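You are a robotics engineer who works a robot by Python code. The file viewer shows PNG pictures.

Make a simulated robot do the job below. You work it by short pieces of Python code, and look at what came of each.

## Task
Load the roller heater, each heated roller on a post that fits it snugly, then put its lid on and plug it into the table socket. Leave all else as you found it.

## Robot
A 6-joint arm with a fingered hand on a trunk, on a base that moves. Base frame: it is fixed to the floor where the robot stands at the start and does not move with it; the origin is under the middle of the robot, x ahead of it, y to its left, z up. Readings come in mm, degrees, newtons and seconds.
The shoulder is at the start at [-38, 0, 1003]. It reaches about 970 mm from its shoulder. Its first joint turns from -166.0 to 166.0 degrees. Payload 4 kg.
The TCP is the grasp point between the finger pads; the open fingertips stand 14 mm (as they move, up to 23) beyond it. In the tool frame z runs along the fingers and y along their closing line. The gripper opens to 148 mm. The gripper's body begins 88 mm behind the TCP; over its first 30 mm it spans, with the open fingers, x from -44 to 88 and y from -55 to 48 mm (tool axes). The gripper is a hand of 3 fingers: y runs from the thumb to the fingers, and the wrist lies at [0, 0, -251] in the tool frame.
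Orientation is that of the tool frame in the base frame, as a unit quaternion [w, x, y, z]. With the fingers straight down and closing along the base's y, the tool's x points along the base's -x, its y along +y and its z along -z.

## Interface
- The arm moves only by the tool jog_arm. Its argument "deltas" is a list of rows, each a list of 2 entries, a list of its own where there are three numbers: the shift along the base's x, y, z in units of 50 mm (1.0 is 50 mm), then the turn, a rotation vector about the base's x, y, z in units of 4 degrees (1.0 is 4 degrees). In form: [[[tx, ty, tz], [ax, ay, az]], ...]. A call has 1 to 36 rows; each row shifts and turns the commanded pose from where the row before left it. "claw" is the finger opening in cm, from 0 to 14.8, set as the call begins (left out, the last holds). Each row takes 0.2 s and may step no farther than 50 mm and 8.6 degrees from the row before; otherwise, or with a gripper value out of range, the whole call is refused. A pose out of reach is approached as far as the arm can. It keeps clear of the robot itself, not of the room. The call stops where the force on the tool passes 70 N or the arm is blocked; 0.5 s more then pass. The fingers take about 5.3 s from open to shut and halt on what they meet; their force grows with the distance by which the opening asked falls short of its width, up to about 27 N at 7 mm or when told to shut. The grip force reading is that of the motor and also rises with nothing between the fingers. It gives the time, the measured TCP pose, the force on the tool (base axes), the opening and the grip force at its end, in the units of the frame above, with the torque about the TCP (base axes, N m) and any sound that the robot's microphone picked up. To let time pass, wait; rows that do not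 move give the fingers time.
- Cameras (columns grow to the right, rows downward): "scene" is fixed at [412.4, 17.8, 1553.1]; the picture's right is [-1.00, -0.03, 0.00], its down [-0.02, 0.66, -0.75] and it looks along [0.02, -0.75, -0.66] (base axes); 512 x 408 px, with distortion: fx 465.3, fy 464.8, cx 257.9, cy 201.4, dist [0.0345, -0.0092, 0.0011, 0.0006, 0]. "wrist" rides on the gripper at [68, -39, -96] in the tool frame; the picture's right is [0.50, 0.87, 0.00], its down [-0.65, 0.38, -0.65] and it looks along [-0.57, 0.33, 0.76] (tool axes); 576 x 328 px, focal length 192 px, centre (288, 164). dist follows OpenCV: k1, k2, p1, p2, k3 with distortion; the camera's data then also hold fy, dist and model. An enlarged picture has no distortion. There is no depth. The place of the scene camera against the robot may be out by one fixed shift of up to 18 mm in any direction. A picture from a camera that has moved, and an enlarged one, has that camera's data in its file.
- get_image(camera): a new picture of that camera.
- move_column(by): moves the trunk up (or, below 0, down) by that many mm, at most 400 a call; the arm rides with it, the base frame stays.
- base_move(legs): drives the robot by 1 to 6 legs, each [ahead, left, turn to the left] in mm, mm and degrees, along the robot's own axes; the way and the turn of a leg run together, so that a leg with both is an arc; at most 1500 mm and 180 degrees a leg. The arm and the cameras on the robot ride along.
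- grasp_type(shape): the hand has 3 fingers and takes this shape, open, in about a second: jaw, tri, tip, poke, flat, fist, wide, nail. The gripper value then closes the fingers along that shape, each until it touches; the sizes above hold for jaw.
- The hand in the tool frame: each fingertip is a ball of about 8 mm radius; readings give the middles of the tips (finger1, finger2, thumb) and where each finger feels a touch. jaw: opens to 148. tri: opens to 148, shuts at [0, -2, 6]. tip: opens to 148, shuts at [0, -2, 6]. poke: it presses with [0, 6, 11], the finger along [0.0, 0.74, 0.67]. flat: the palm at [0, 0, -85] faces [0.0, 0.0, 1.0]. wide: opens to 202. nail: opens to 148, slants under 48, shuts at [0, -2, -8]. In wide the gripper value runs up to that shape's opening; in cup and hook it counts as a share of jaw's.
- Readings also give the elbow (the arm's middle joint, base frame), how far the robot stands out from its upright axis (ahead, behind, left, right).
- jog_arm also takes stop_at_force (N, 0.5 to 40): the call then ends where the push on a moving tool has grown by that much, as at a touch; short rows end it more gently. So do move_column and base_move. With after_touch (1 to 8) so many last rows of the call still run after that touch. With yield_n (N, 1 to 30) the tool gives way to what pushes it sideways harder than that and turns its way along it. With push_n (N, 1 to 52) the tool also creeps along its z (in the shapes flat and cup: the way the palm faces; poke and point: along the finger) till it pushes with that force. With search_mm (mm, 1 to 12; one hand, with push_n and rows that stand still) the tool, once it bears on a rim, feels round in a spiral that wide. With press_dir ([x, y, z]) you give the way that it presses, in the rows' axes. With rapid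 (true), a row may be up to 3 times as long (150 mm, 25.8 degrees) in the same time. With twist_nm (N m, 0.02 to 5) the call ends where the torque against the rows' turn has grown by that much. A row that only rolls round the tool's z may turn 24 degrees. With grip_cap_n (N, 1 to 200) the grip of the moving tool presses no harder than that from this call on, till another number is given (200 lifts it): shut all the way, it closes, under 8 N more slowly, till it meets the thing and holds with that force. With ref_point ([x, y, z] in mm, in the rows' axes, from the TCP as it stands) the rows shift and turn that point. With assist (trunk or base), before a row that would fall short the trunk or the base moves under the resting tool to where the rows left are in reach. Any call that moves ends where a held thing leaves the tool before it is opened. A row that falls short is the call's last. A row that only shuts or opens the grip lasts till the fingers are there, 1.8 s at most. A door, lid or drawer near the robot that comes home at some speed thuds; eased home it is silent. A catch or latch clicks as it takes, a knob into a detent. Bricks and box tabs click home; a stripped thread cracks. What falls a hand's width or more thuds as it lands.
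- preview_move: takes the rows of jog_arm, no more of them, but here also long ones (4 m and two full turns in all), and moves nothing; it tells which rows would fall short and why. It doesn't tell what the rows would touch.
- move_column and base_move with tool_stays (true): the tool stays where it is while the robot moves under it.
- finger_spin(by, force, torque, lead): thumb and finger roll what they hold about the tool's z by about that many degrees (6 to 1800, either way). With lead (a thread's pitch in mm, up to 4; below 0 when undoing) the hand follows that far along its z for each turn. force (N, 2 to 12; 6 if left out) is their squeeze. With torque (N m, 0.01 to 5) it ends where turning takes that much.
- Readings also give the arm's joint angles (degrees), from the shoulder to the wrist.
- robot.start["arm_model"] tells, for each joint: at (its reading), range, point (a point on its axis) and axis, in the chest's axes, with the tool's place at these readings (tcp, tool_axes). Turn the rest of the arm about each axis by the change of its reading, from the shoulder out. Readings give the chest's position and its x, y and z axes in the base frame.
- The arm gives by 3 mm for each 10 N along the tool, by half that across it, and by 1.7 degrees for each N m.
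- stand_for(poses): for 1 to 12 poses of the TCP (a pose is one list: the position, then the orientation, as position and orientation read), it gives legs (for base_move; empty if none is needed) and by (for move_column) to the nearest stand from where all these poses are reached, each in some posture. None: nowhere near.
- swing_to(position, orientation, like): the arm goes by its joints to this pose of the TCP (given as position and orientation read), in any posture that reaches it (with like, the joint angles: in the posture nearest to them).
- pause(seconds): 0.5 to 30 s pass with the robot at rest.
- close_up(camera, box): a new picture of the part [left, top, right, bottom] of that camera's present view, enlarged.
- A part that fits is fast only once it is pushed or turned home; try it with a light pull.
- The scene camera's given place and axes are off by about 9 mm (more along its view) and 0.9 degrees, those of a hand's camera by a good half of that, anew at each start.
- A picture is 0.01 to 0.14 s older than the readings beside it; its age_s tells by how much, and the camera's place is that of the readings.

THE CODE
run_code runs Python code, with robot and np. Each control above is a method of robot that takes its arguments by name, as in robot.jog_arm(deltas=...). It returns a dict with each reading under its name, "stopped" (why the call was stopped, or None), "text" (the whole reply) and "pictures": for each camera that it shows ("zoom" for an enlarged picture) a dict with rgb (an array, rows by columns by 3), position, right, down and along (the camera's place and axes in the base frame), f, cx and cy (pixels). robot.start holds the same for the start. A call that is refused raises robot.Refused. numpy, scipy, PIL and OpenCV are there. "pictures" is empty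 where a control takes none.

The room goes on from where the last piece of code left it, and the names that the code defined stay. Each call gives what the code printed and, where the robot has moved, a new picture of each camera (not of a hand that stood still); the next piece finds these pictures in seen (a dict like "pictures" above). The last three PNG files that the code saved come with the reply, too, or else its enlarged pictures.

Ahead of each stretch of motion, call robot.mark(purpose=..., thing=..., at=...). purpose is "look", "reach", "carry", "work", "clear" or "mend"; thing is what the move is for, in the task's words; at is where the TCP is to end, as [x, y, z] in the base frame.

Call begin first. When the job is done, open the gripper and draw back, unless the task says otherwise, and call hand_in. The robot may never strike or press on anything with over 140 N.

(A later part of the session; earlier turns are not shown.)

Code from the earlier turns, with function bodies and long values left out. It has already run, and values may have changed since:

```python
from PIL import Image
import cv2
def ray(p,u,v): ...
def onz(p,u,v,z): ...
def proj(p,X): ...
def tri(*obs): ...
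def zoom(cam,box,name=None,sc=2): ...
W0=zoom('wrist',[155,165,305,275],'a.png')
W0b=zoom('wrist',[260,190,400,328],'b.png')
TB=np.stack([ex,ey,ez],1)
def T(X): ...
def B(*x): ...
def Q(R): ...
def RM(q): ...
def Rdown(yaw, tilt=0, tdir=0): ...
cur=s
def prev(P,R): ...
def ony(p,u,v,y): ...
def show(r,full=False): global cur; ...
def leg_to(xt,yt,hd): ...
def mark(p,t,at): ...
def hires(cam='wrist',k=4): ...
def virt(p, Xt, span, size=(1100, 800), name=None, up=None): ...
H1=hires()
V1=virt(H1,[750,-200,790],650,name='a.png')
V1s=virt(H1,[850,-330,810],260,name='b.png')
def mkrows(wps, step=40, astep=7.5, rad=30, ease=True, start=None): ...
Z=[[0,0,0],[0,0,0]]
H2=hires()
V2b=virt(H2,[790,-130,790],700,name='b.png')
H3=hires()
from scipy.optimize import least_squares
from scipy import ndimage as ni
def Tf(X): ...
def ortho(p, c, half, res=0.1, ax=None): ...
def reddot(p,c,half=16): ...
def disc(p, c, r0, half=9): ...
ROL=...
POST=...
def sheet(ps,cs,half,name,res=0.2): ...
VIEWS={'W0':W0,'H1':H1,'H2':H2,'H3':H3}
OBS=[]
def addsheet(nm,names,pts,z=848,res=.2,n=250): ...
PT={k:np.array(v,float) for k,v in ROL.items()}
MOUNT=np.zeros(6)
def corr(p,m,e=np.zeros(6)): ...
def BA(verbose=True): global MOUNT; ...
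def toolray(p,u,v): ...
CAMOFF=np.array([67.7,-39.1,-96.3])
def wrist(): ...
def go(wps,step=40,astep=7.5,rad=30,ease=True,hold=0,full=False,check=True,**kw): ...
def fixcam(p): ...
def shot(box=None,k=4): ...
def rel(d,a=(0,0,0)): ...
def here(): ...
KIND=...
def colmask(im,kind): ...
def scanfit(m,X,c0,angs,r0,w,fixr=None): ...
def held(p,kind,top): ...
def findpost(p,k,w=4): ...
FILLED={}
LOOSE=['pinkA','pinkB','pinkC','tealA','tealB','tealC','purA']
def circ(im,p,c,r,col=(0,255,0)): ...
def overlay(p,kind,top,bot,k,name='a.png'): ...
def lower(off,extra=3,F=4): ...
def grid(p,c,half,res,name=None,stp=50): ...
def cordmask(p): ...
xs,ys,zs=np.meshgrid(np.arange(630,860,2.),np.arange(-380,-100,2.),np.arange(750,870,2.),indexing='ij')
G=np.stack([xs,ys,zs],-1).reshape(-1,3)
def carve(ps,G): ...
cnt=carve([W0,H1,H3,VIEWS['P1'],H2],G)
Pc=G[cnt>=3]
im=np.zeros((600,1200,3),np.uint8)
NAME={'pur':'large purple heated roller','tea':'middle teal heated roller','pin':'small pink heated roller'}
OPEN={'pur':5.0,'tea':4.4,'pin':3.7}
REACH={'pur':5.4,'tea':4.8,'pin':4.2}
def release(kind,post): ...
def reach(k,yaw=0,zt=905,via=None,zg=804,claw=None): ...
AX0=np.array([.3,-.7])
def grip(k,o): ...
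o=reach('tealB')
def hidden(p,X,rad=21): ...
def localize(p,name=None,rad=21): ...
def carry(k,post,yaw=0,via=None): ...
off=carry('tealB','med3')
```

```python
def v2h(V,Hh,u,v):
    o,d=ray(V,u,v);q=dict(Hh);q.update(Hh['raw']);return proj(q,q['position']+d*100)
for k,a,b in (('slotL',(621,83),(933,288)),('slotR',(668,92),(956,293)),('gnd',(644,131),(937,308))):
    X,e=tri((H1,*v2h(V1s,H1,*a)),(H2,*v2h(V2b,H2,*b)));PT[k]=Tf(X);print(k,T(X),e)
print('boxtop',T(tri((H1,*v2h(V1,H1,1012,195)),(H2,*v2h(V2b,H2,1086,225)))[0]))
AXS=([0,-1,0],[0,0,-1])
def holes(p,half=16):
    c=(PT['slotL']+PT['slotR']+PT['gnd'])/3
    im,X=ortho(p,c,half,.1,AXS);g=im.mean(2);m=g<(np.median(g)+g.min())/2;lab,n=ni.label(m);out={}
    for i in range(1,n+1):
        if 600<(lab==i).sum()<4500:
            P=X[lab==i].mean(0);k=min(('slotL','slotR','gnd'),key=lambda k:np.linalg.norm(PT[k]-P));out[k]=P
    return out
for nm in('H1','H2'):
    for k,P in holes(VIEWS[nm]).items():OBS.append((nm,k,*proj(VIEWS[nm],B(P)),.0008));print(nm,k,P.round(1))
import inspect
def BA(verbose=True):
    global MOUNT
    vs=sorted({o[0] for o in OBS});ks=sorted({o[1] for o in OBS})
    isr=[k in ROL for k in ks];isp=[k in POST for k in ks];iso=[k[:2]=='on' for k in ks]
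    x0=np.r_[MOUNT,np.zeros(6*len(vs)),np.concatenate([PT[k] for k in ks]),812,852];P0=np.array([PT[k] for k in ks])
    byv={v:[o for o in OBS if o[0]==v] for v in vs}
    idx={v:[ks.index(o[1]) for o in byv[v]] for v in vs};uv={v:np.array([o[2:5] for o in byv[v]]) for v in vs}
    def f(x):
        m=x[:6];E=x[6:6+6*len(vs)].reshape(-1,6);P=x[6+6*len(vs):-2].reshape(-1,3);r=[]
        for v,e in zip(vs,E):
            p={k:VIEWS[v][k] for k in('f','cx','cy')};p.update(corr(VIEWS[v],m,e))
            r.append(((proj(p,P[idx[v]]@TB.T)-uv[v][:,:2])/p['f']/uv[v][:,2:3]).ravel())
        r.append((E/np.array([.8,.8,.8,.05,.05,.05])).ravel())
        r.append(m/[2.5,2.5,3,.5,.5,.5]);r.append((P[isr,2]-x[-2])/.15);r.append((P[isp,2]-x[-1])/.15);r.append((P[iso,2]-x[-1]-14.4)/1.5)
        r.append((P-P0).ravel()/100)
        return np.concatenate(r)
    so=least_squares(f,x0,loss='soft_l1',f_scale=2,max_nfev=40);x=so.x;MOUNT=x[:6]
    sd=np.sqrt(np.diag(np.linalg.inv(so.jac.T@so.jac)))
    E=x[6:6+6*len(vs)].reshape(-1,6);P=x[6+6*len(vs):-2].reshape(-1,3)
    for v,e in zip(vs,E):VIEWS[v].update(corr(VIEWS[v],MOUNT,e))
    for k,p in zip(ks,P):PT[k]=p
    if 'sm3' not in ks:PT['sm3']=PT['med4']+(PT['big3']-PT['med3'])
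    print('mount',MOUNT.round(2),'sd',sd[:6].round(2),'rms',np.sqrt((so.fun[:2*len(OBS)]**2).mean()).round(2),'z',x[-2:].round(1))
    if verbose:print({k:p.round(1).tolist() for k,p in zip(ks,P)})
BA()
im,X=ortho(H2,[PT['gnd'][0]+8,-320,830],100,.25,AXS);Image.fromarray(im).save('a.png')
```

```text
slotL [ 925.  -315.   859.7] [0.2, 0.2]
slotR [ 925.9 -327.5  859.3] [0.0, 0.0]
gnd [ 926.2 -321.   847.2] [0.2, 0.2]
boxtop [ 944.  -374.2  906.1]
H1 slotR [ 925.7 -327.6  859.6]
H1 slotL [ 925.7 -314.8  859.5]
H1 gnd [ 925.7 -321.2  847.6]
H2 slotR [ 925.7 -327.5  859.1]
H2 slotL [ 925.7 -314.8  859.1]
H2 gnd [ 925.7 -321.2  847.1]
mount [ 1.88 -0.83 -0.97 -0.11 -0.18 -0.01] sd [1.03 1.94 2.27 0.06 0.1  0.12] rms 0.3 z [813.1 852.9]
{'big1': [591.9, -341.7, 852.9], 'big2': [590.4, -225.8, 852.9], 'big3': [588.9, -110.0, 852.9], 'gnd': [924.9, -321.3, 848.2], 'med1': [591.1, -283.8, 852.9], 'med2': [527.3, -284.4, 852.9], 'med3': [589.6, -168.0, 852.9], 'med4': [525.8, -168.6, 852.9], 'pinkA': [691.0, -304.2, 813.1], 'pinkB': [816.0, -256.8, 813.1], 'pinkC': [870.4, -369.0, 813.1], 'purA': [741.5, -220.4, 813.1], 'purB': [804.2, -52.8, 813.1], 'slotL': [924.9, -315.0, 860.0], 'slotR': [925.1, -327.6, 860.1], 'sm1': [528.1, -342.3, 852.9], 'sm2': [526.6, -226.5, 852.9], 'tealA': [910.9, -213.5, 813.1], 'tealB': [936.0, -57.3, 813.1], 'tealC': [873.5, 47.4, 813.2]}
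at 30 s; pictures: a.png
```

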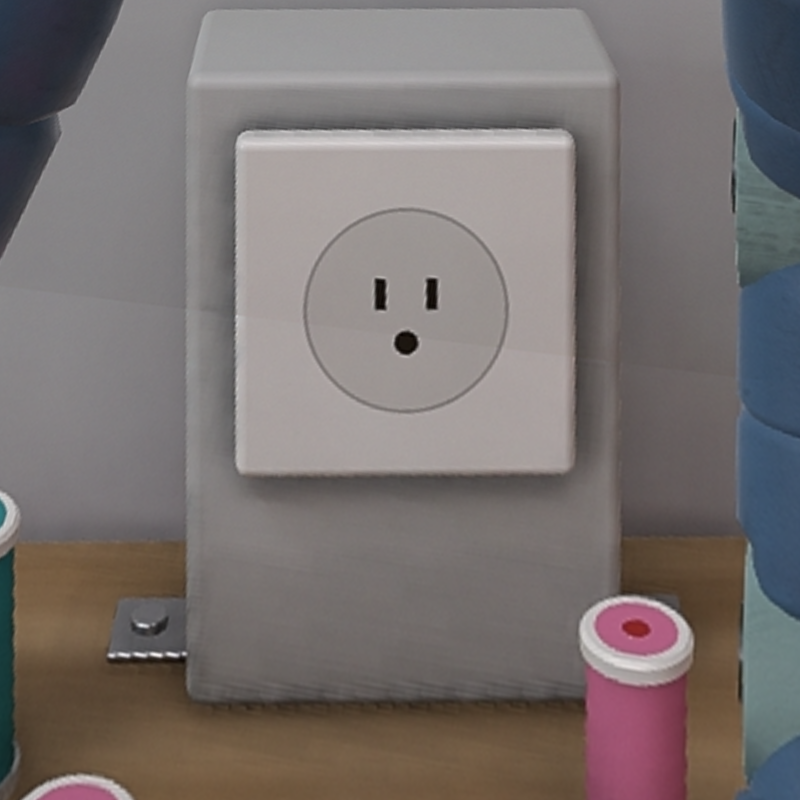

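```python
def reach(k,yaw=0,zt=905,via=None,zg=805,claw=None):
    c=PT[k];h=here();mark('reach',NAME[k[:3]],[c[0],c[1],zg])
    wp=[([h[0],h[1],zt],None)]+(via or [])+[([c[0],c[1],min(zt,890) if via is None else via[-1][0][2]],Rdown(yaw)),([c[0],c[1],zg],None)]
    go(wp,rad=24,step=36,claw=claw or REACH[k[:3]])
    return offaxis(k)
def offaxis(k):
    p=shot([200,60,376,220]);t=Tf(p['raw']['position']-p['R']@CAMOFF);top,bot=held(p,k[:3],PT[k]);o=(top-t)[:2];print('   roller off axis',o.round(1));return o
release('tea','med3')
o=reach('tealA',yaw=60,via=[([860,-205,895],Rdown(60))])
```

```text
t 31.1 stop None T [ 587.8 -166.   860.3] yaw -0.0 z [ 0.004  0.002 -1.   ] F [-1.   0.6  0.5] M [-0.01 -0.    0.  ] gap 46.2 gf 0.1
   tips [[25.8, 15.3, 6.2], [-26.3, 15.2, 6.5], [-0.4, -29.6, 5.3]] J [19.8, 1.6, 0.0, 130.0, 6.4, 37.8, -24.1] {'mean force': [-0.34, -1.16, 0.76], "joints allow a turn about the tool's z of": [190.0, -150.0]}
t 34.5 stop None T [ 910.3 -216.9  805.5] yaw 60.1 z [-0.003 -0.006 -1.   ] F [ 0.2  0.2 -0.1] M [ 0.02 -0.    0.05] gap 47.4 gf 0.1
   tips [[27.3, 16.4, 5.9], [-28.7, 15.8, 6.3], [-0.8, -31.7, 6.2]] J [14.2, 50.7, 0.0, 49.8, 2.6, 68.6, -74.7] {"joints allow a turn about the tool's z of": [240.0, -90.0]}
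   here [ 910.3 -216.5  805.4] err [-0.7 -3.1  0.4]
   held top [ 912.4 -214.6  811.2] bottom [ 912.8 -214.7  750.7] fit 72 0.02 44 0.05
   roller off axis [2.2 1.5]
at 35 s; pictures: scene, wrist, 200_zoom.png
```

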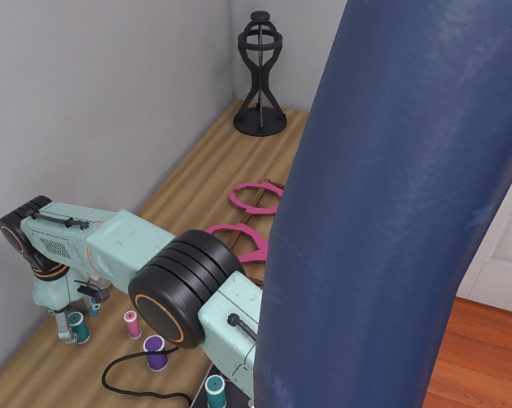

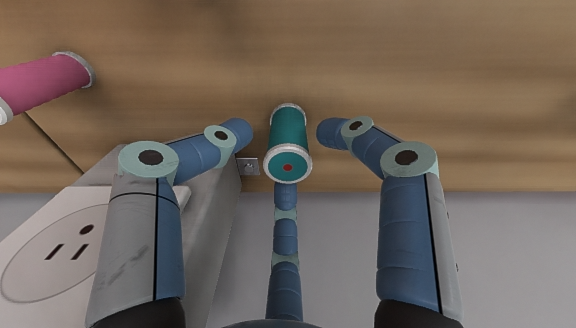

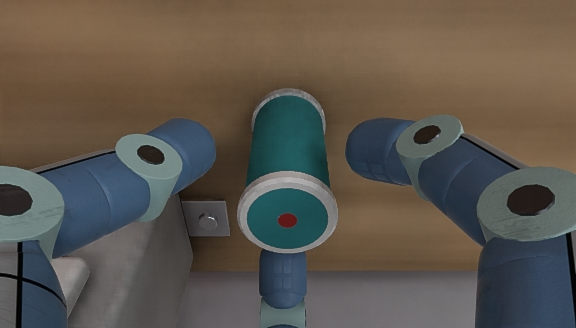

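```python
p=shot(k=3);VIEWS['GtA']=p
for k,P in holes(p).items():OBS.append(('GtA',k,*proj(p,B(P)),.0008));print(k,P.round(1))
OBS.append(('GtA','tealA',*reddot(p,PT['tealA'])[0],.0008))
grip('tealA',o*.8)
h=here()
off=carry('tealA','med1',via=[([h[0],h[1],900],None),([h[0]-70,h[1]-14,940],Rdown(50))])
d=lower(off)
```

```text
slotL [ 925.  -316.   859.7]
slotR [ 925.  -328.4  859.8]
gnd [ 925.  -322.3  847.9]
t 35.9 stop None T [ 911.6 -214.4  807. ] yaw 60.1 z [-0.003 -0.006 -1.   ] F [-0.4 -0.   0.7] M [-0.01  0.01 -0.03] gap 25.3 gf 6.6
   tips [[17.8, 10.7, 5.9], [-16.2, 10.4, 5.8], [0.2, -21.5, 5.3]] J [14.0, 50.9, 0.0, 49.4, 2.6, 68.9, -74.5] {'mean force': [0.26, -0.02, 0.35], 'touch': [[13.2, 6.2, 5.4], [-12.8, 7.7, 5.9], [1.4, -16.1, 6.8]], "joints allow a turn about the tool's z of": [240.0, -90.0]}
   held top [ 912.1 -214.6  811.3] bottom [ 912.8 -214.5  750.8] fit 72 0.03 44 0.06
t 39.3 stop None T [ 591.8 -281.9  916.5] yaw 0.1 z [ 0.002 -0.001 -1.   ] F [-0.6  0.1 -0.5] M [0.02 0.01 0.02] gap 25.6 gf 7.3
   tips [[18.2, 10.4, 5.8], [-16.6, 9.9, 5.0], [0.2, -21.5, 5.3]] J [36.5, 3.8, 0.0, 116.7, 8.6, 50.7, -41.3] {'touch': [[14.4, 5.6, 5.6], [-11.9, 7.4, 4.9], [1.0, -15.5, 6.0]], "joints allow a turn about the tool's z of": [210.0, -130.0]}
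   here [ 591.9 -281.3  917. ] err [ 0.8  2.4 -1. ]
   feat {'sm1': [-0.9, -0.6], 'med2': [-0.8, -0.4], 'pinkB': [-0.8, -0.6], 'purA': [-0.6, -0.4]}
   loc [ 0.8   0.4  -0.14] rms 0.23
   new onbig2 [ 1.1  0.6 14.3]
   held top [ 591.2 -279.8  924. ] bottom [ 592.9 -282.1  863.5] fit 72 0.12 44 0.06
   off [-1.89 -1.67 -8.63]
Traceback (most recent call last):
  File "code23", line 7, in <module>
    off=carry('tealA','med1',via=[([h[0],h[1],900],None),([h[0]-70,h[1]-14,940],Rdown(50))])
  File "code20", line 43, in carry
    assert n>=2 and np.hypot(*off[:2])<5 and np.hypot(*(top-bot)[:2])<2.5
           ^^^^^^^^^^^^^^^^^^^^^^^^^^^^^^^^^^^^^^^^^^^^^^^^^^^^^^^^^^^^^^
AssertionError
at 39 s; pictures: scene, wrist, b.png, a.png
```

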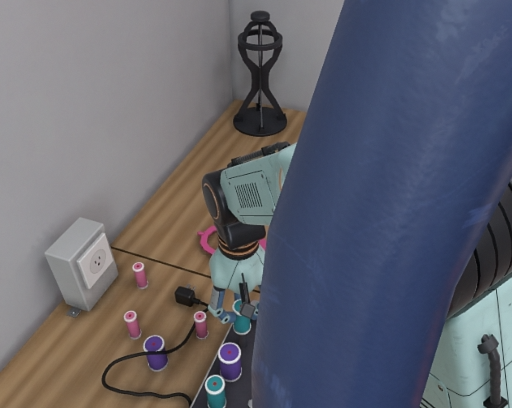

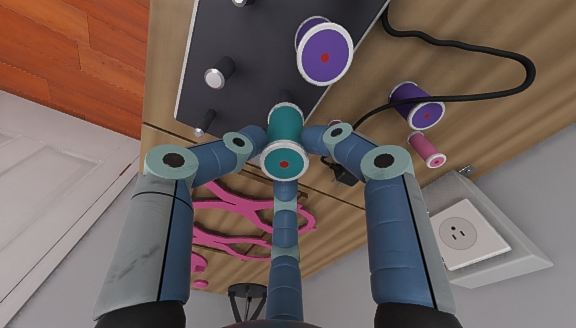

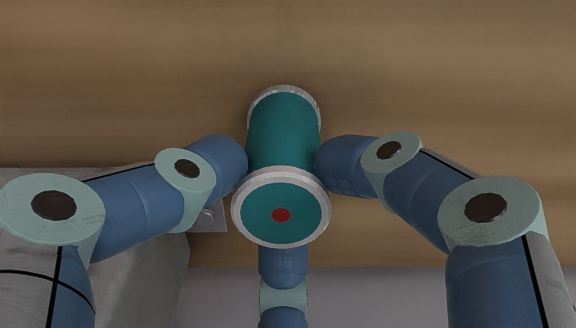

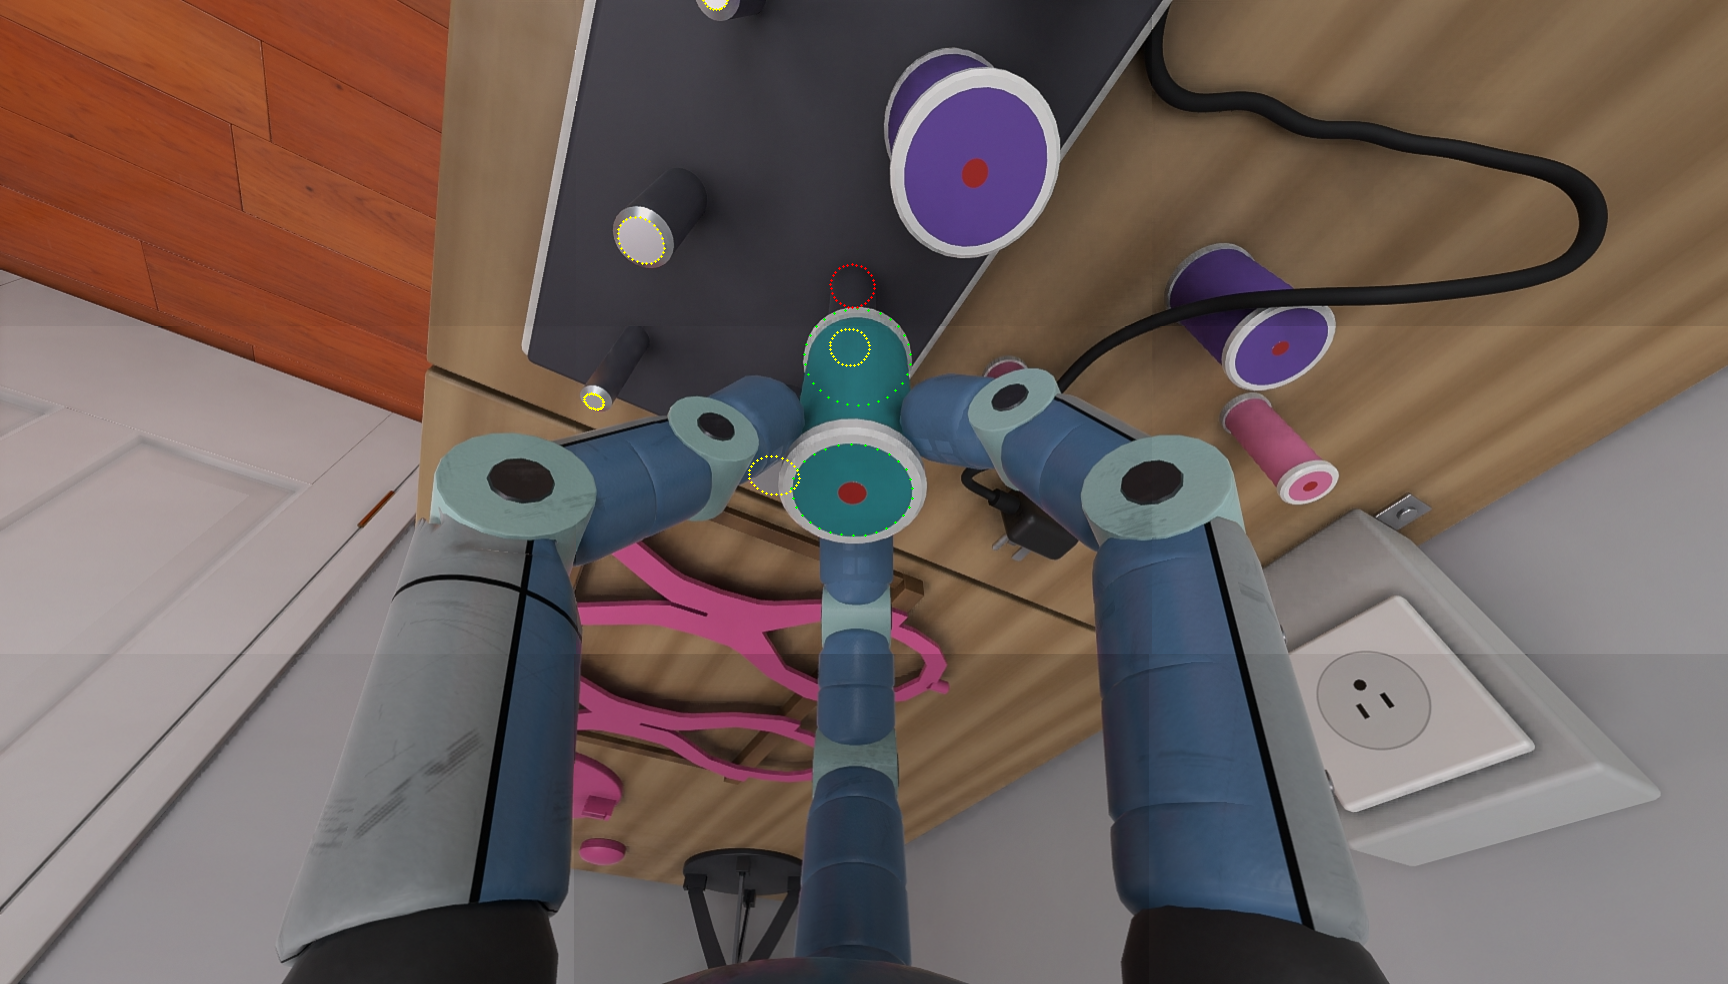

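```python
def lower(post,top,bot,tcp,extra=3,F=4):
    off=PT[post]-bot;ax=(top-bot)/np.linalg.norm(top-bot);w=np.cross(ax,[0,0,1.])
    if np.degrees(np.linalg.norm(w))<.8:w=w*0
    d=off+np.cross(w,tcp-bot);wd=np.degrees(w)
    gap=-off[2];rest=gap+48+extra-4;n=int(np.ceil(rest/5))
    rows=[rel([d[0]*.6,d[1]*.6,-1],wd*.6),rel([d[0]*.4,d[1]*.4,-3],wd*.4)]+[rel([0,0,-rest/n])]*n
    z0=here()[2];r=show(robot.jog_arm(deltas=rows,stop_at_force=F));print('   sank below post top',round(z0-here()[2]-gap,1));return z0-here()[2]-gap
def carry(k,post,yaw=0,via=None):
    g=PT[post];h=here();mark('carry',NAME[k[:3]],[g[0],g[1],860]);d=(g-h)[:2];L=np.linalg.norm(d);d/=L
    if via is None:via=[([h[0],h[1],900],None),([h[0]+d[0]*70,h[1]+d[1]*70,942],None)] if L>190 else [([h[0],h[1],942],None)]
    go(via+[([g[0],g[1],942],Rdown(yaw)),([g[0],g[1],920],None)],rad=30,step=36)
    p=shot(k=3);n=localize(p,'P'+post,KIND[k[:3]]['rim']+3);top,bot=held(p,k[:3],here()+[0,0,8]);off=g-bot;print('   off',off.round(2));overlay(p,k[:3],top,bot,post)
    global LAST
    LAST=(post,top,bot,Tf(p['tcp']))
    assert n>=2 and np.hypot(*off[:2])<6 and np.hypot(*(top-bot)[:2])<6
    return LAST
p=VIEWS['Pmed1'];top,bot=held(p,'tea',here()+[0,0,8])
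for k,P in holes(p).items():OBS.append(('Pmed1',k,*proj(p,B(P)),.0008))
d=lower('med1',top,bot,Tf(p['tcp']))
```

```text
held top [ 591.2 -279.8  924. ] bottom [ 593.  -282.1  863.5] fit 72 0.11 44 0.05
t 42.6 stop stopped in row 14: the force on the tool changed by as much as was asked; the commanded pose now lies on the row's line, as far along as the tool got T [ 591.8 -284.7  865.8] yaw 0.3 z [-0.029  0.038 -0.999] F [-0.6  2.4 -0.1] M [ 0.04  0.03 -0.02] gap 25.3 gf 9.4
   tips [[18.2, 10.4, 5.8], [-16.6, 9.9, 5.0], [0.2, -21.5, 5.3]] J [36.7, 10.6, 0.0, 117.2, 10.3, 46.2, -43.6] {'touch': [[13.6, 7.3, 5.8], [-12.0, 6.8, 6.4], [1.3, -15.1, 5.2]], "joints allow a turn about the tool's z of": [210.0, -130.0], 'stopped in row 14': "the force on the tool changed by as much as was asked; the commanded pose now lies on the row's line, as far along as the tool got"}
   sank below post top 43.1
at 43 s; pictures: scene, wrist
```

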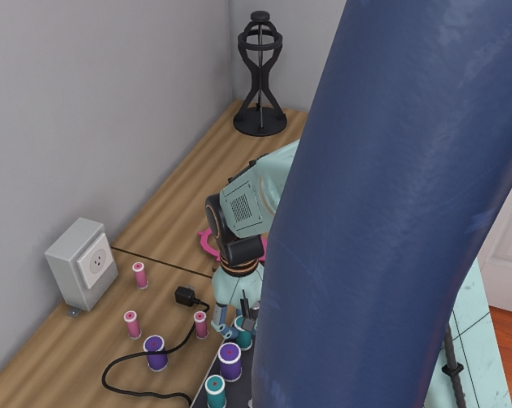

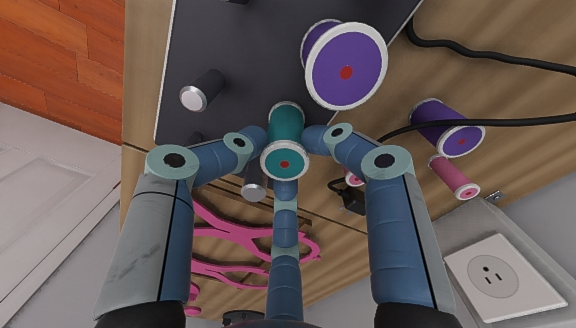

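```python
def finish(d):
    if d>46.5:return d
    assert d>10
    F=Tf(cur['ft_force']);sh=np.clip(F[:2]*.3,-1,1);rest=48-d+2;n=int(np.ceil(rest/4));z0=here()[2]
    show(robot.jog_arm(deltas=[rel([sh[0],sh[1],-rest/n])]+[rel([0,0,-rest/n])]*(n-1),stop_at_force=5));d+=z0-here()[2];print('   sank',round(d,1));return d
d=finish(d)
assert d>46
# where is the lid relative to purC?
W0b['raw']={k:np.array(W0b[k],float) for k in('position','right','down','along')};W0b.update(corr(W0b,MOUNT))
PT['purC']=reddot(W0,[566,-10,813],20)[2] if reddot(W0,[566,-10,813],20) else Tf(onz(W0,1000,440,813));print(PT['purC'])
grid(W0b,[650,120,750.5],250,.5,'a.png');
```

```text
t 43.8 stop stopped in row 2: the force on the tool changed by as much as was asked; the commanded pose now lies on the row's line, as far along as the tool got T [ 591.6 -284.9  861.5] yaw 0.2 z [-0.029  0.035 -0.999] F [0.9 1.  1.5] M [-0.02 -0.03  0.01] gap 26.8 gf 9.5
   tips [[18.2, 10.4, 5.8], [-16.6, 9.9, 5.0], [0.2, -21.5, 5.3]] J [36.5, 10.8, 0.0, 117.6, 10.4, 45.5, -43.5] {'touch': [[13.8, 6.4, 6.0], [-12.0, 7.1, 5.3], [1.1, -14.9, 5.8]], "joints allow a turn about the tool's z of": [210.0, -130.0], 'stopped in row 2': "the force on the tool changed by as much as was asked; the commanded pose now lies on the row's line, as far along as the tool got"}
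   sank 47.1
[565.32165229  -9.04135275 813.        ]
at 44 s; pictures: scene, wrist, a.png
```

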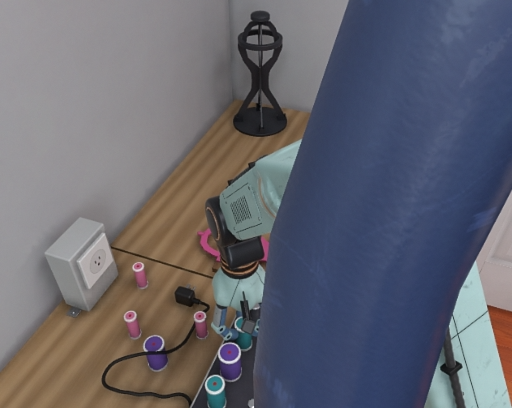

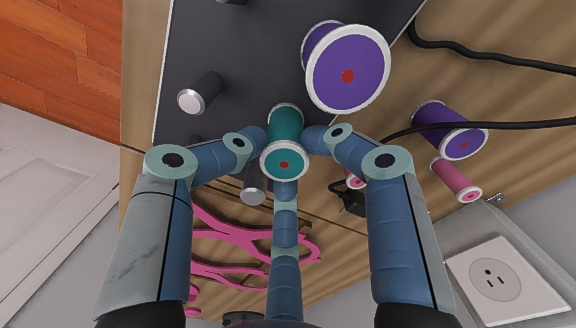

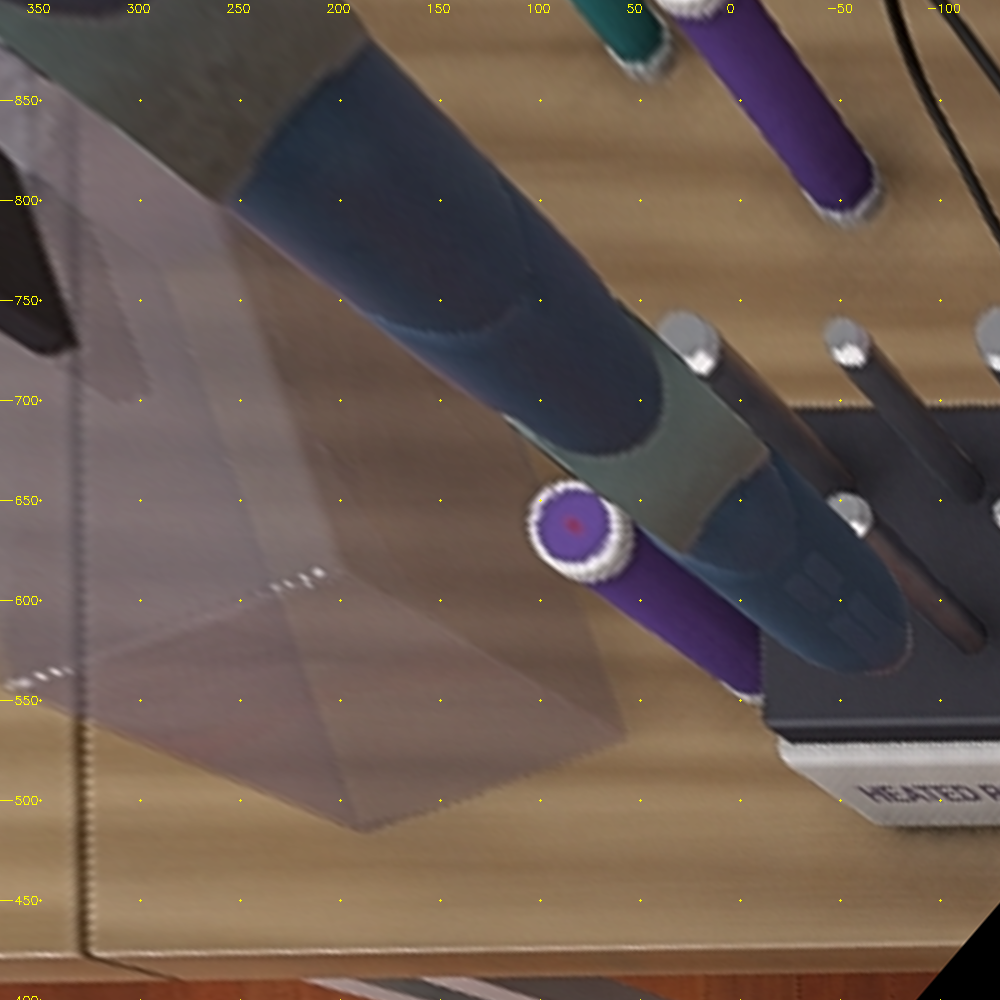

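```python
release('tea','med1')
o=reach('purC',via=[([572,-60,905],Rdown(0))],claw=5.6)
assert np.hypot(*o)<6
grip('purC',o*.8)
d=finish(lower(*carry('purC','big3')))
```

```text
t 44.8 stop None T [ 591.6 -285.   861.3] yaw 0.2 z [-0.029  0.035 -0.999] F [-1.3 -0.1  0.4] M [ 0.   -0.03 -0.02] gap 44.6 gf 0.0
   tips [[25.5, 14.5, 5.8], [-24.6, 14.2, 5.1], [0.0, -30.7, 6.0]] J [36.5, 10.9, 0.0, 117.6, 10.4, 45.5, -43.5] {'mean force': [0.12, 0.4, 0.7], "joints allow a turn about the tool's z of": [210.0, -130.0]}
t 48.0 stop None T [567.2  -9.5 804. ] yaw -0.0 z [ 0.004 -0.001 -1.   ] F [-0.3 -0.3 -0.1] M [-0.01 -0.01  0.02] gap 56.5 gf 0.1
   tips [[30.9, 18.0, 5.4], [-31.3, 17.2, 6.2], [0.1, -35.4, 6.4]] J [-8.5, 5.1, 0.0, 138.7, -4.0, 24.8, 12.2] {"joints allow a turn about the tool's z of": [160.0, -180.0]}
   here [567.1  -9.  804.5] err [ 1.8  0.1 -0.5]
   held top [567.1  -9.2 812.5] bottom [567.2  -9.7 752. ] fit 72 0.02 44 0.06
   roller off axis [ 0.1 -0.8]
t 50.1 stop None T [567.1 -10.6 804.3] yaw -0.0 z [ 0.004 -0.001 -1.   ] F [-0.4 -0.   0.4] M [ 0.04 -0.02 -0.02] gap 33.4 gf 7.1
   tips [[20.2, 11.2, 6.3], [-22.2, 13.3, 5.2], [0.5, -23.1, 6.2]] J [-8.3, 5.1, 0.0, 138.7, -3.9, 24.8, 11.9] {'mean force': [0.16, -0.17, 0.28], 'touch': [[15.2, 9.1, 5.9], [-18.0, 8.7, 4.5], [-1.5, -18.2, 5.9]], "joints allow a turn about the tool's z of": [160.0, -180.0]}
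   held top [567.7 -12.7 811.6] bottom [567.8 -12.6 751.1] fit 72 0.05 44 0.1
t 52.6 stop None T [ 588.3 -108.6  923.2] yaw 0.0 z [-0.001 -0.002 -1.   ] F [ 0.7 -0.4 -1. ] M [-0.01  0.02 -0.03] gap 34.2 gf 7.6
   tips [[19.9, 11.7, 5.9], [-23.5, 12.3, 4.4], [0.0, -24.1, 4.5]] J [10.3, -7.4, 0.0, 128.0, 2.6, 48.4, -11.6] {'touch': [[15.3, 9.0, 5.6], [-18.3, 9.5, 5.6], [-0.9, -17.8, 5.2]], "joints allow a turn about the tool's z of": [180.0, -160.0]}
   here [ 587.7 -108.5  923.1] err [-1.2  1.5  3.1]
   feat {'big1': [0.4, -0.3], 'onbig2': [-0.0, -1.6], 'med4': [-0.2, 0.9], 'sm3': [-0.3, 1.1], 'pinkB': [0.9, 0.6], 'purA': [0.7, 0.9]}
   loc [ 0.12 -1.39 -0.89] rms 0.6
   new onmed1 [ 0.5 -3.2 14.3]
   held top [ 587.7 -111.6  930.6] bottom [ 587.9 -112.7  870.1] fit 72 0.04 44 0.08
   off [  0.99   2.66 -15.25]
t 56.3 stop stopped in row 15: the force on the tool changed by as much as was asked; the commanded pose now lies on the row's line, as far along as the tool got T [ 588.7 -108.7  860.5] yaw 0.0 z [-0.006  0.012 -1.   ] F [0.6 0.4 0.5] M [-0.01 -0.01 -0.01] gap 34.4 gf 8.6
   tips [[19.9, 11.2, 7.1], [-22.3, 12.3, 5.5], [0.0, -24.1, 4.5]] J [10.2, 0.0, 0.0, 131.8, 4.2, 37.5, -13.2] {'touch': [[15.5, 9.4, 5.5], [-18.5, 9.1, 5.1], [-1.5, -17.6, 4.6]], "joints allow a turn about the tool's z of": [180.0, -160.0], 'stopped in row 15': "the force on the tool changed by as much as was asked; the commanded pose now lies on the row's line, as far along as the tool got"}
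   sank below post top 48.4
at 56 s; pictures: scene, wrist, b.png, a.png
```

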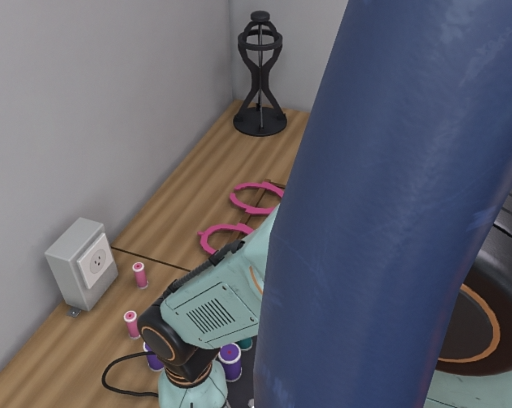

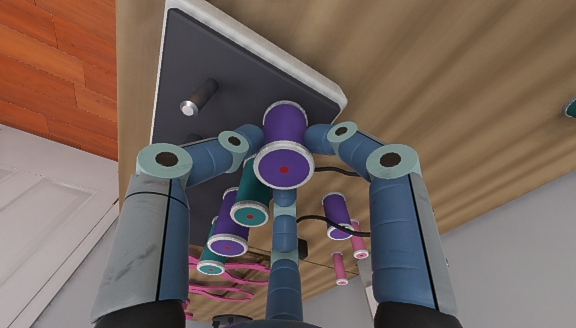

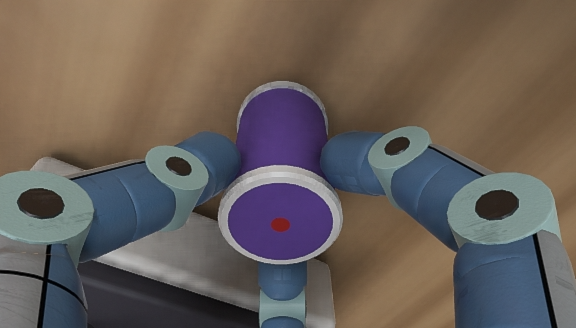

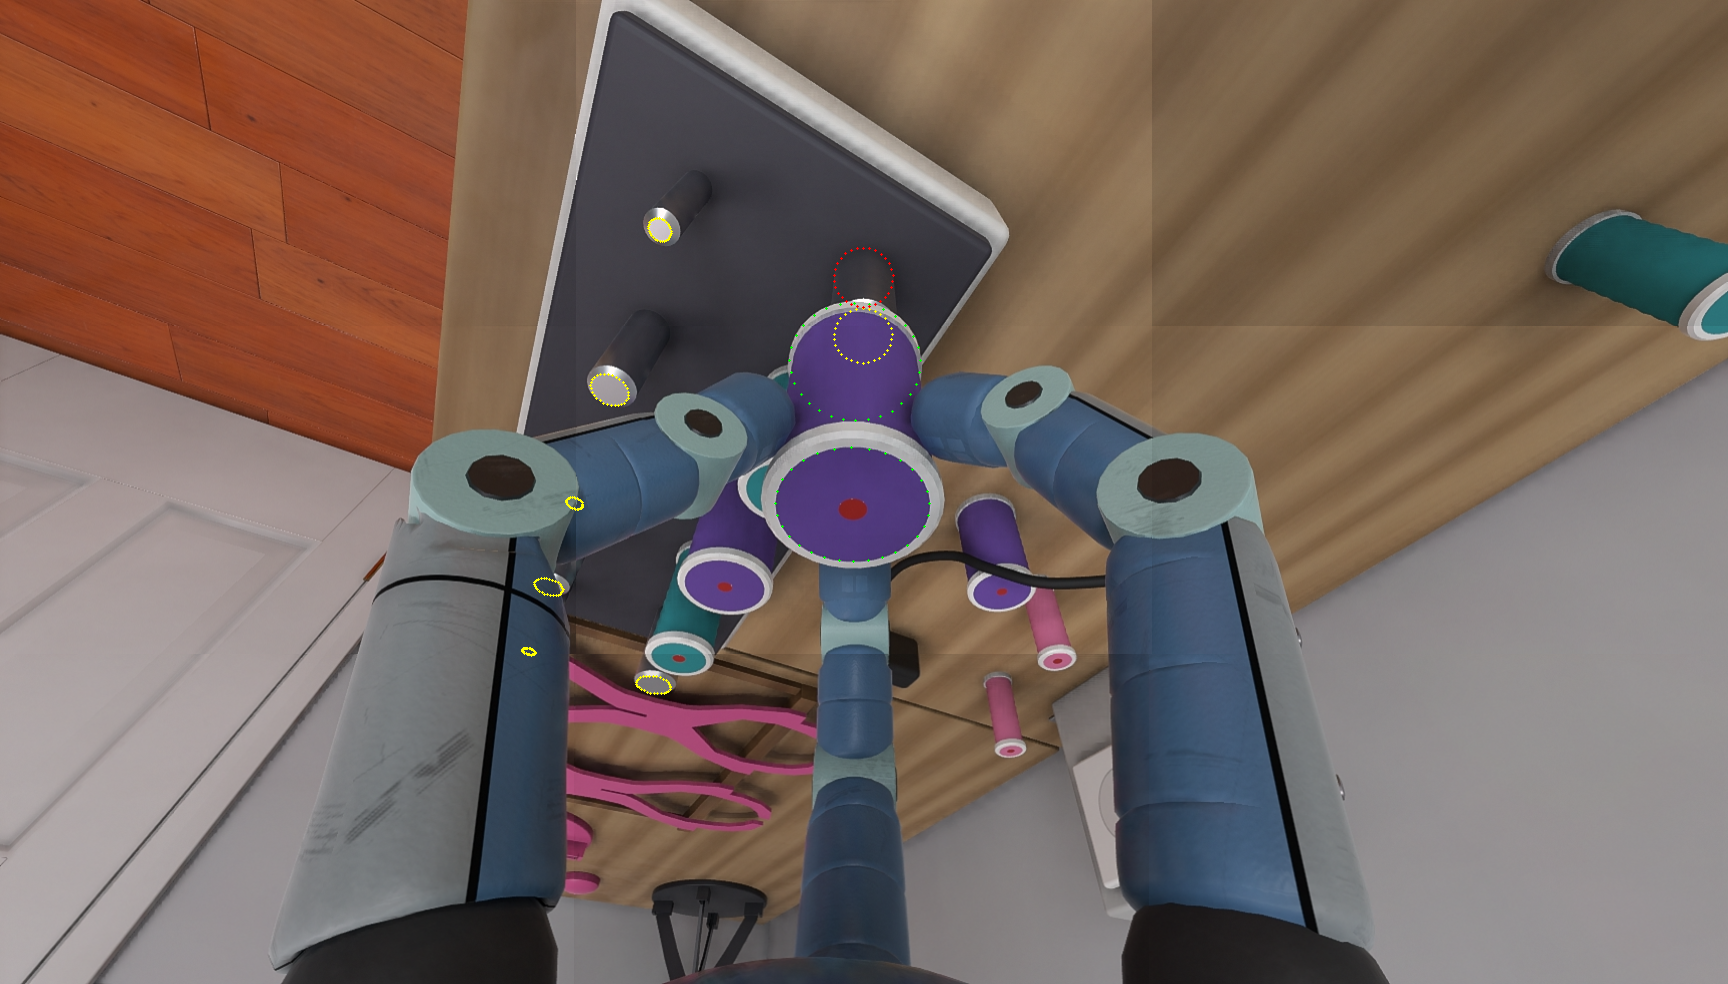

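```python
BA()
release('pur','big3')
o=reach('tealC')
assert np.hypot(*o)<6
grip('tealC',o*.8)
d=finish(lower(*carry('tealC','med2')))
```

```text
mount [ 2.55 -0.65 -0.73 -0.08 -0.24  0.07] sd [0.63 1.85 2.15 0.05 0.06 0.08] rms 0.28 z [812.9 852.7]
{'big1': [592.0, -341.5, 852.7], 'big2': [590.8, -225.5, 852.7], 'big3': [589.5, -109.6, 852.7], 'gnd': [925.4, -321.7, 847.8], 'med1': [591.3, -283.5, 852.7], 'med2': [527.5, -284.1, 852.7], 'med3': [590.1, -167.7, 852.7], 'med4': [526.2, -168.2, 852.7], 'onbig2': [591.3, -224.8, 868.8], 'onmed1': [591.7, -286.7, 867.1], 'pinkA': [691.3, -304.2, 812.9], 'pinkB': [816.4, -257.0, 812.8], 'pinkC': [870.6, -369.3, 812.9], 'purA': [742.1, -220.4, 812.9], 'purB': [804.9, -52.9, 812.9], 'slotL': [925.3, -315.4, 859.7], 'slotR': [925.4, -328.0, 859.7], 'sm1': [528.2, -342.0, 852.8], 'sm2': [526.9, -226.1, 852.8], 'sm3': [525.5, -110.2, 852.7], 'tealA': [911.3, -213.8, 812.9], 'tealB': [936.9, -57.6, 812.9], 'tealC': [874.5, 47.4, 812.9]}
t 57.4 stop None T [ 588.6 -108.7  860.4] yaw 0.0 z [-0.006  0.012 -1.   ] F [ 0.5 -0.5 -0.3] M [ 0.    0.05 -0.02] gap 50.0 gf 0.0
   tips [[27.7, 16.0, 5.7], [-29.0, 15.5, 5.4], [-0.8, -32.9, 6.2]] J [10.3, 0.0, 0.0, 131.8, 4.3, 37.5, -13.2] {'mean force': [-0.22, 0.14, 0.28], "joints allow a turn about the tool's z of": [180.0, -160.0]}
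t 60.8 stop None T [875.1  47.1 802.9] yaw 0.0 z [ 0.001  0.002 -1.   ] F [ 0.3  0.9 -1. ] M [0.01 0.   0.02] gap 47.2 gf 0.1
   tips [[27.2, 15.6, 5.9], [-27.3, 16.1, 5.9], [0.3, -31.6, 6.1]] J [-9.3, 41.6, 0.0, 68.4, -1.9, 58.8, 10.4] {"joints allow a turn about the tool's z of": [160.0, -180.0]}
   here [874.7  47.8 803.2] err [ 0.2  0.5 -1.8]
   held top [874.8  47.6 811.2] bottom [875.   47.3 750.7] fit 72 0.01 44 0.05
   roller off axis [ 0.4 -1. ]
t 63.0 stop None T [874.   45.6 803.6] yaw 0.0 z [ 0.001  0.002 -1.   ] F [-0.   0.1  0.3] M [0.03 0.01 0.  ] gap 24.6 gf 6.6
   tips [[18.3, 10.8, 5.5], [-16.8, 9.8, 5.9], [0.0, -20.7, 5.7]] J [-9.2, 41.5, 0.0, 68.4, -1.9, 58.8, 10.3] {'mean force': [0.07, 0.29, 0.33], 'touch': [[13.3, 6.6, 5.9], [-11.9, 7.3, 6.3], [0.7, -16.7, 6.0]], "joints allow a turn about the tool's z of": [160.0, -180.0]}
   held top [874.5  46.9 812.6] bottom [874.8  46.3 752.1] fit 72 0.02 44 0.06
t 67.3 stop None T [ 528.3 -286.   920.1] yaw 0.0 z [ 0.001  0.004 -1.   ] F [ 0.4  0.  -1.3] M [ 0.05 -0.    0.  ] gap 25.3 gf 9.9
   tips [[17.9, 10.2, 5.4], [-16.3, 8.9, 5.6], [0.0, -20.7, 5.7]] J [43.6, -2.1, 0.0, 124.9, 10.5, 49.5, -49.7] {'touch': [[14.0, 6.7, 5.5], [-11.9, 6.9, 6.2], [1.0, -16.2, 5.8]], "joints allow a turn about the tool's z of": [220.0, -120.0]}
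   here [ 528.8 -284.7  920. ] err [ 1.2 -0.6 -0. ]
   feat {'onbig2': [-0.7, 1.5], 'sm2': [-0.2, 1.6], 'pinkB': [-1.6, 1.7], 'purA': [-1.2, 1.5]}
   loc [ 0.07 -1.48  0.8 ] rms 0.38
   new onmed3 [ 1.2  1.4 14.3]
   held top [ 528.6 -284.6  929.7] bottom [ 529.7 -285.5  869.2] fit 72 0.05 44 0.06
   off [ -2.2    1.38 -14.47]
t 71.0 stop stopped in row 15: the force on the tool changed by as much as was asked; the commanded pose now lies on the row's line, as far along as the tool got T [ 527.8 -283.6  859. ] yaw 0.0 z [-0.018  0.013 -1.   ] F [ 1.5 -1.5  0. ] M [-0.03 -0.02 -0.01] gap 26.0 gf 9.9
   tips [[17.5, 10.4, 6.2], [-17.3, 9.1, 4.4], [0.0, -20.7, 5.7]] J [41.9, 4.9, 0.0, 128.5, 11.5, 40.0, -50.2] {'touch': [[13.4, 5.4, 6.5], [-11.9, 5.9, 4.8], [1.3, -16.2, 5.5]], "joints allow a turn about the tool's z of": [220.0, -120.0], 'stopped in row 15': "the force on the tool changed by as much as was asked; the commanded pose now lies on the row's line, as far along as the tool got"}
   sank below post top 46.9
at 71 s; pictures: scene, wrist, b.png, a.png
```

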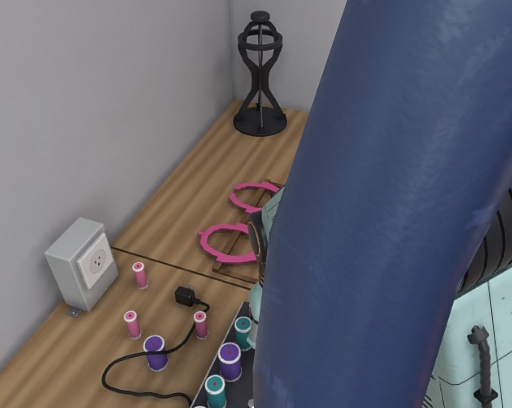

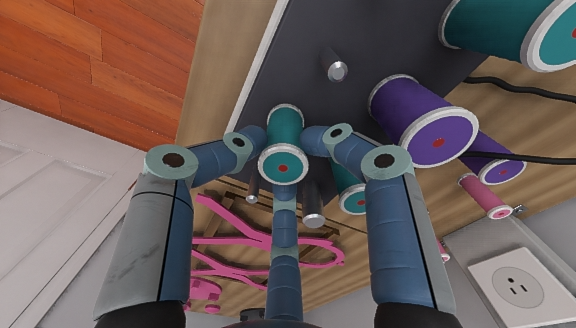

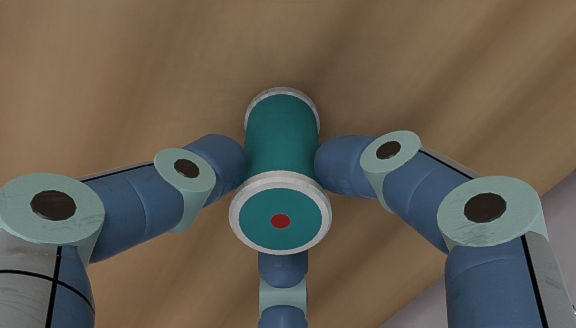

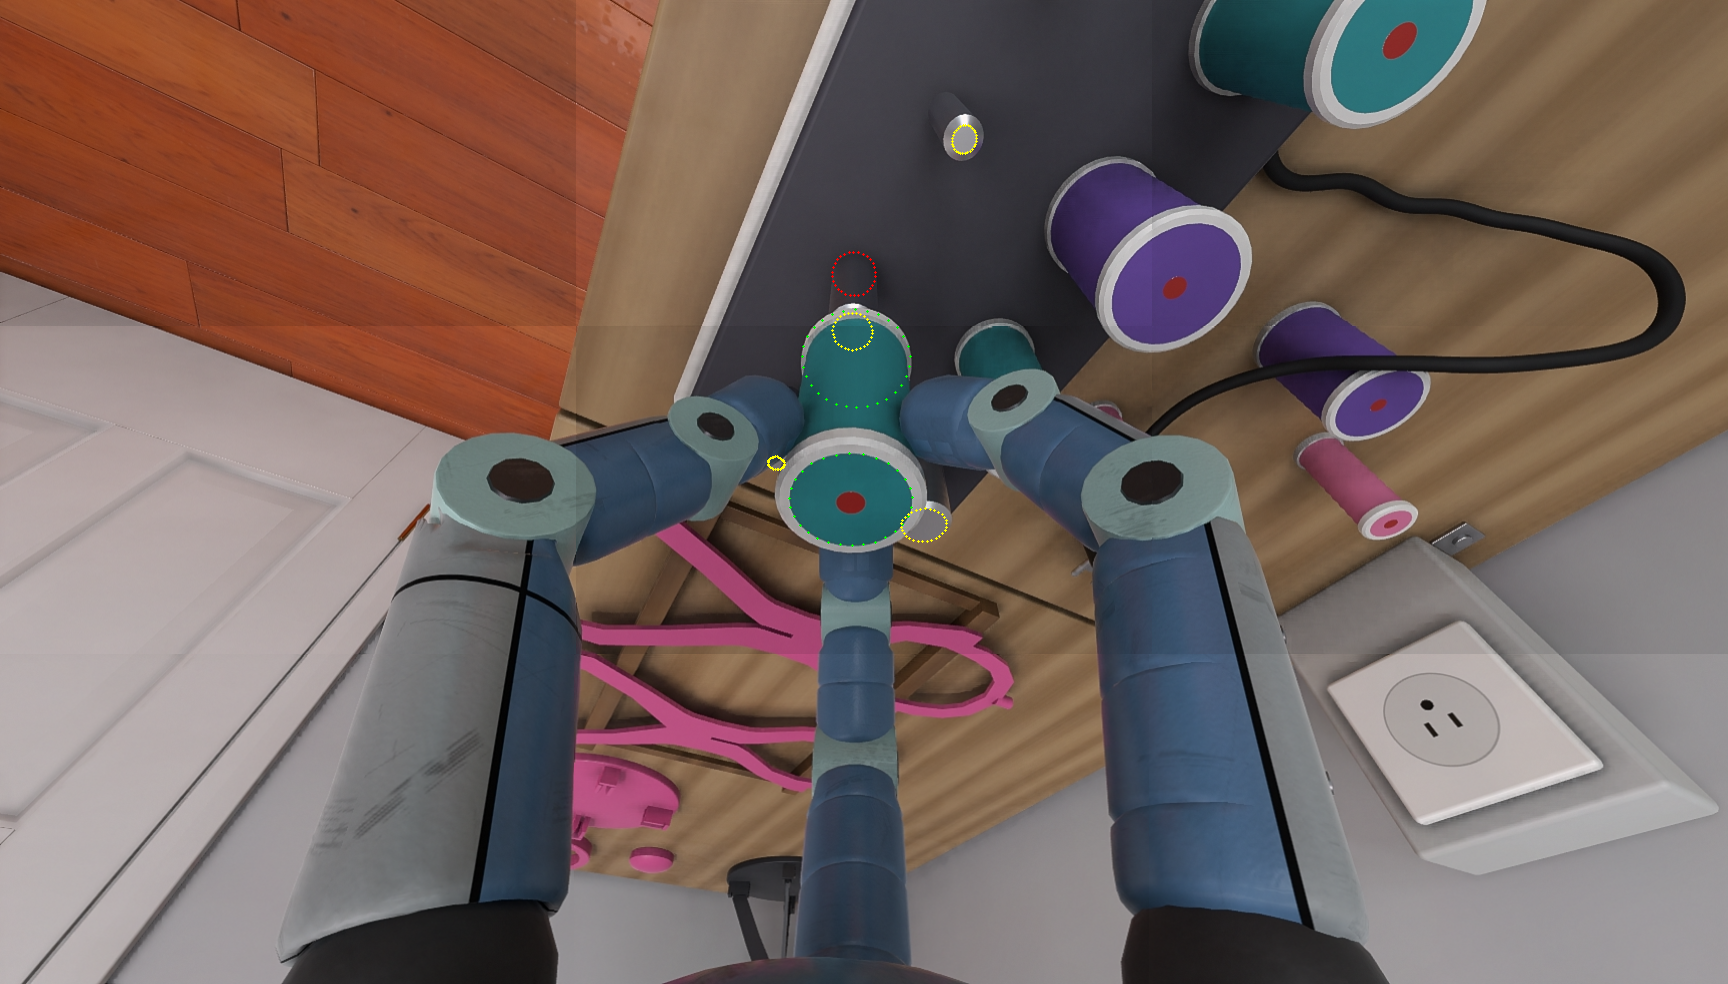

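```python
c=Tf(onz(H1,*v2h(V1,H1,326,145.5),812.9));print(c);PT['tealD']=c
for tl in (0,5,8):
    for z in(805,900):print(tl,z,prev(B(c[0],c[1],z),Rdown(0,tl,22))['text'].split('\n')[0])
```

```text
[921.13500727 221.93849148 812.9       ]
0 805 would fall short: row 1 (row 1: the arm is stretched; short by 8.0 mm and 0.0 degrees; the last pose is in reach with the trunk moved by 100.0 mm; with assist the robot looks for a place from which the rows are in reach)
0 900 would fall short: row 1 (row 1: the arm is stretched; short by 23.0 mm and 0.0 degrees; the last pose is in reach with the trunk moved by 100.0 mm; with assist the robot looks for a place from which the rows are in reach)
5 805 every row is in reach
5 900 every row is in reach
8 805 every row is in reach
8 900 every row is in reach
at 71 s; pictures: scene, wrist
```

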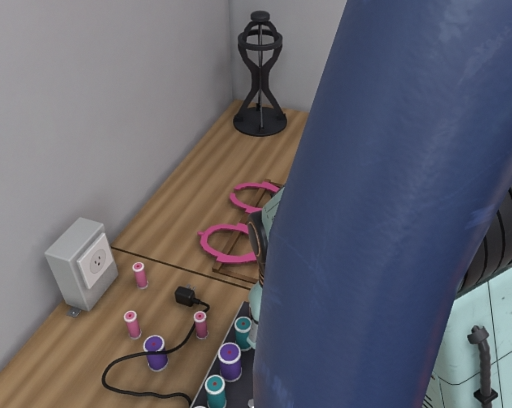

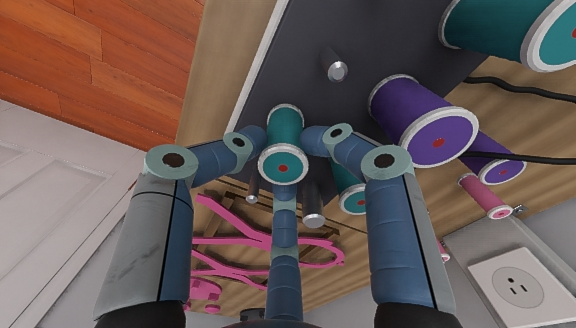

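```python
bd=[T(onz(W0b,*uv,750.5)) for uv in((535,405),(695,480))];print(bd)
Rt=Rdown(0,6,22)
for z in(858,942):print(prev(B(*PT['med4'][:2],z),Rt)['text'].split('\n')[0])
assert min(b[1] for b in bd)>360
release('tea','med2')
h=here();mark('reach',NAME['tea'],[c[0],c[1],805])
go([([h[0],h[1],908],None),([c[0]-1,c[1],895],Rt),([c[0]-.6,c[1],805],None)],rad=24,step=38,claw=5.2)
o=offaxis('tealD')
```

```text
[array([790.9, 447.6, 750.5]), array([780.9, 789.7, 750.5])]
every row is in reach
every row is in reach
t 72.0 stop None T [ 526.2 -283.3  859.2] yaw 0.0 z [-0.018  0.013 -1.   ] F [ 0.4 -0.6 -1.1] M [ 0.   -0.03  0.  ] gap 44.1 gf 0.2
   tips [[26.2, 14.8, 6.5], [-25.5, 14.9, 6.2], [-0.2, -29.3, 6.4]] J [42.0, 4.8, 0.0, 128.8, 11.6, 39.9, -50.3] {'mean force': [0.33, -1.04, -0.08], "joints allow a turn about the tool's z of": [220.0, -120.0]}
t 77.0 stop None T [922.6 220.7 804.6] yaw -0.3 z [ 0.093  0.041 -0.995] F [-1.2 -0.5  0.1] M [ 0.01  0.03 -0.03] gap 51.6 gf 0.1
   tips [[29.1, 17.7, 5.9], [-28.6, 16.5, 6.0], [-0.1, -34.1, 5.4]] J [-22.7, 57.2, 0.0, 37.9, -4.5, 68.6, 24.0] {"joints allow a turn about the tool's z of": [140.0, -190.0]}
   here [922.1 220.7 804.9] err [ 1.6 -1.2 -0.1]
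   held top [923.7 223.1 811.3] bottom [923.9 222.8 750.8] fit 72 0.02 44 0.05
   roller off axis [2.  2.4]
at 77 s; pictures: scene, wrist, 339_zoom.png
```

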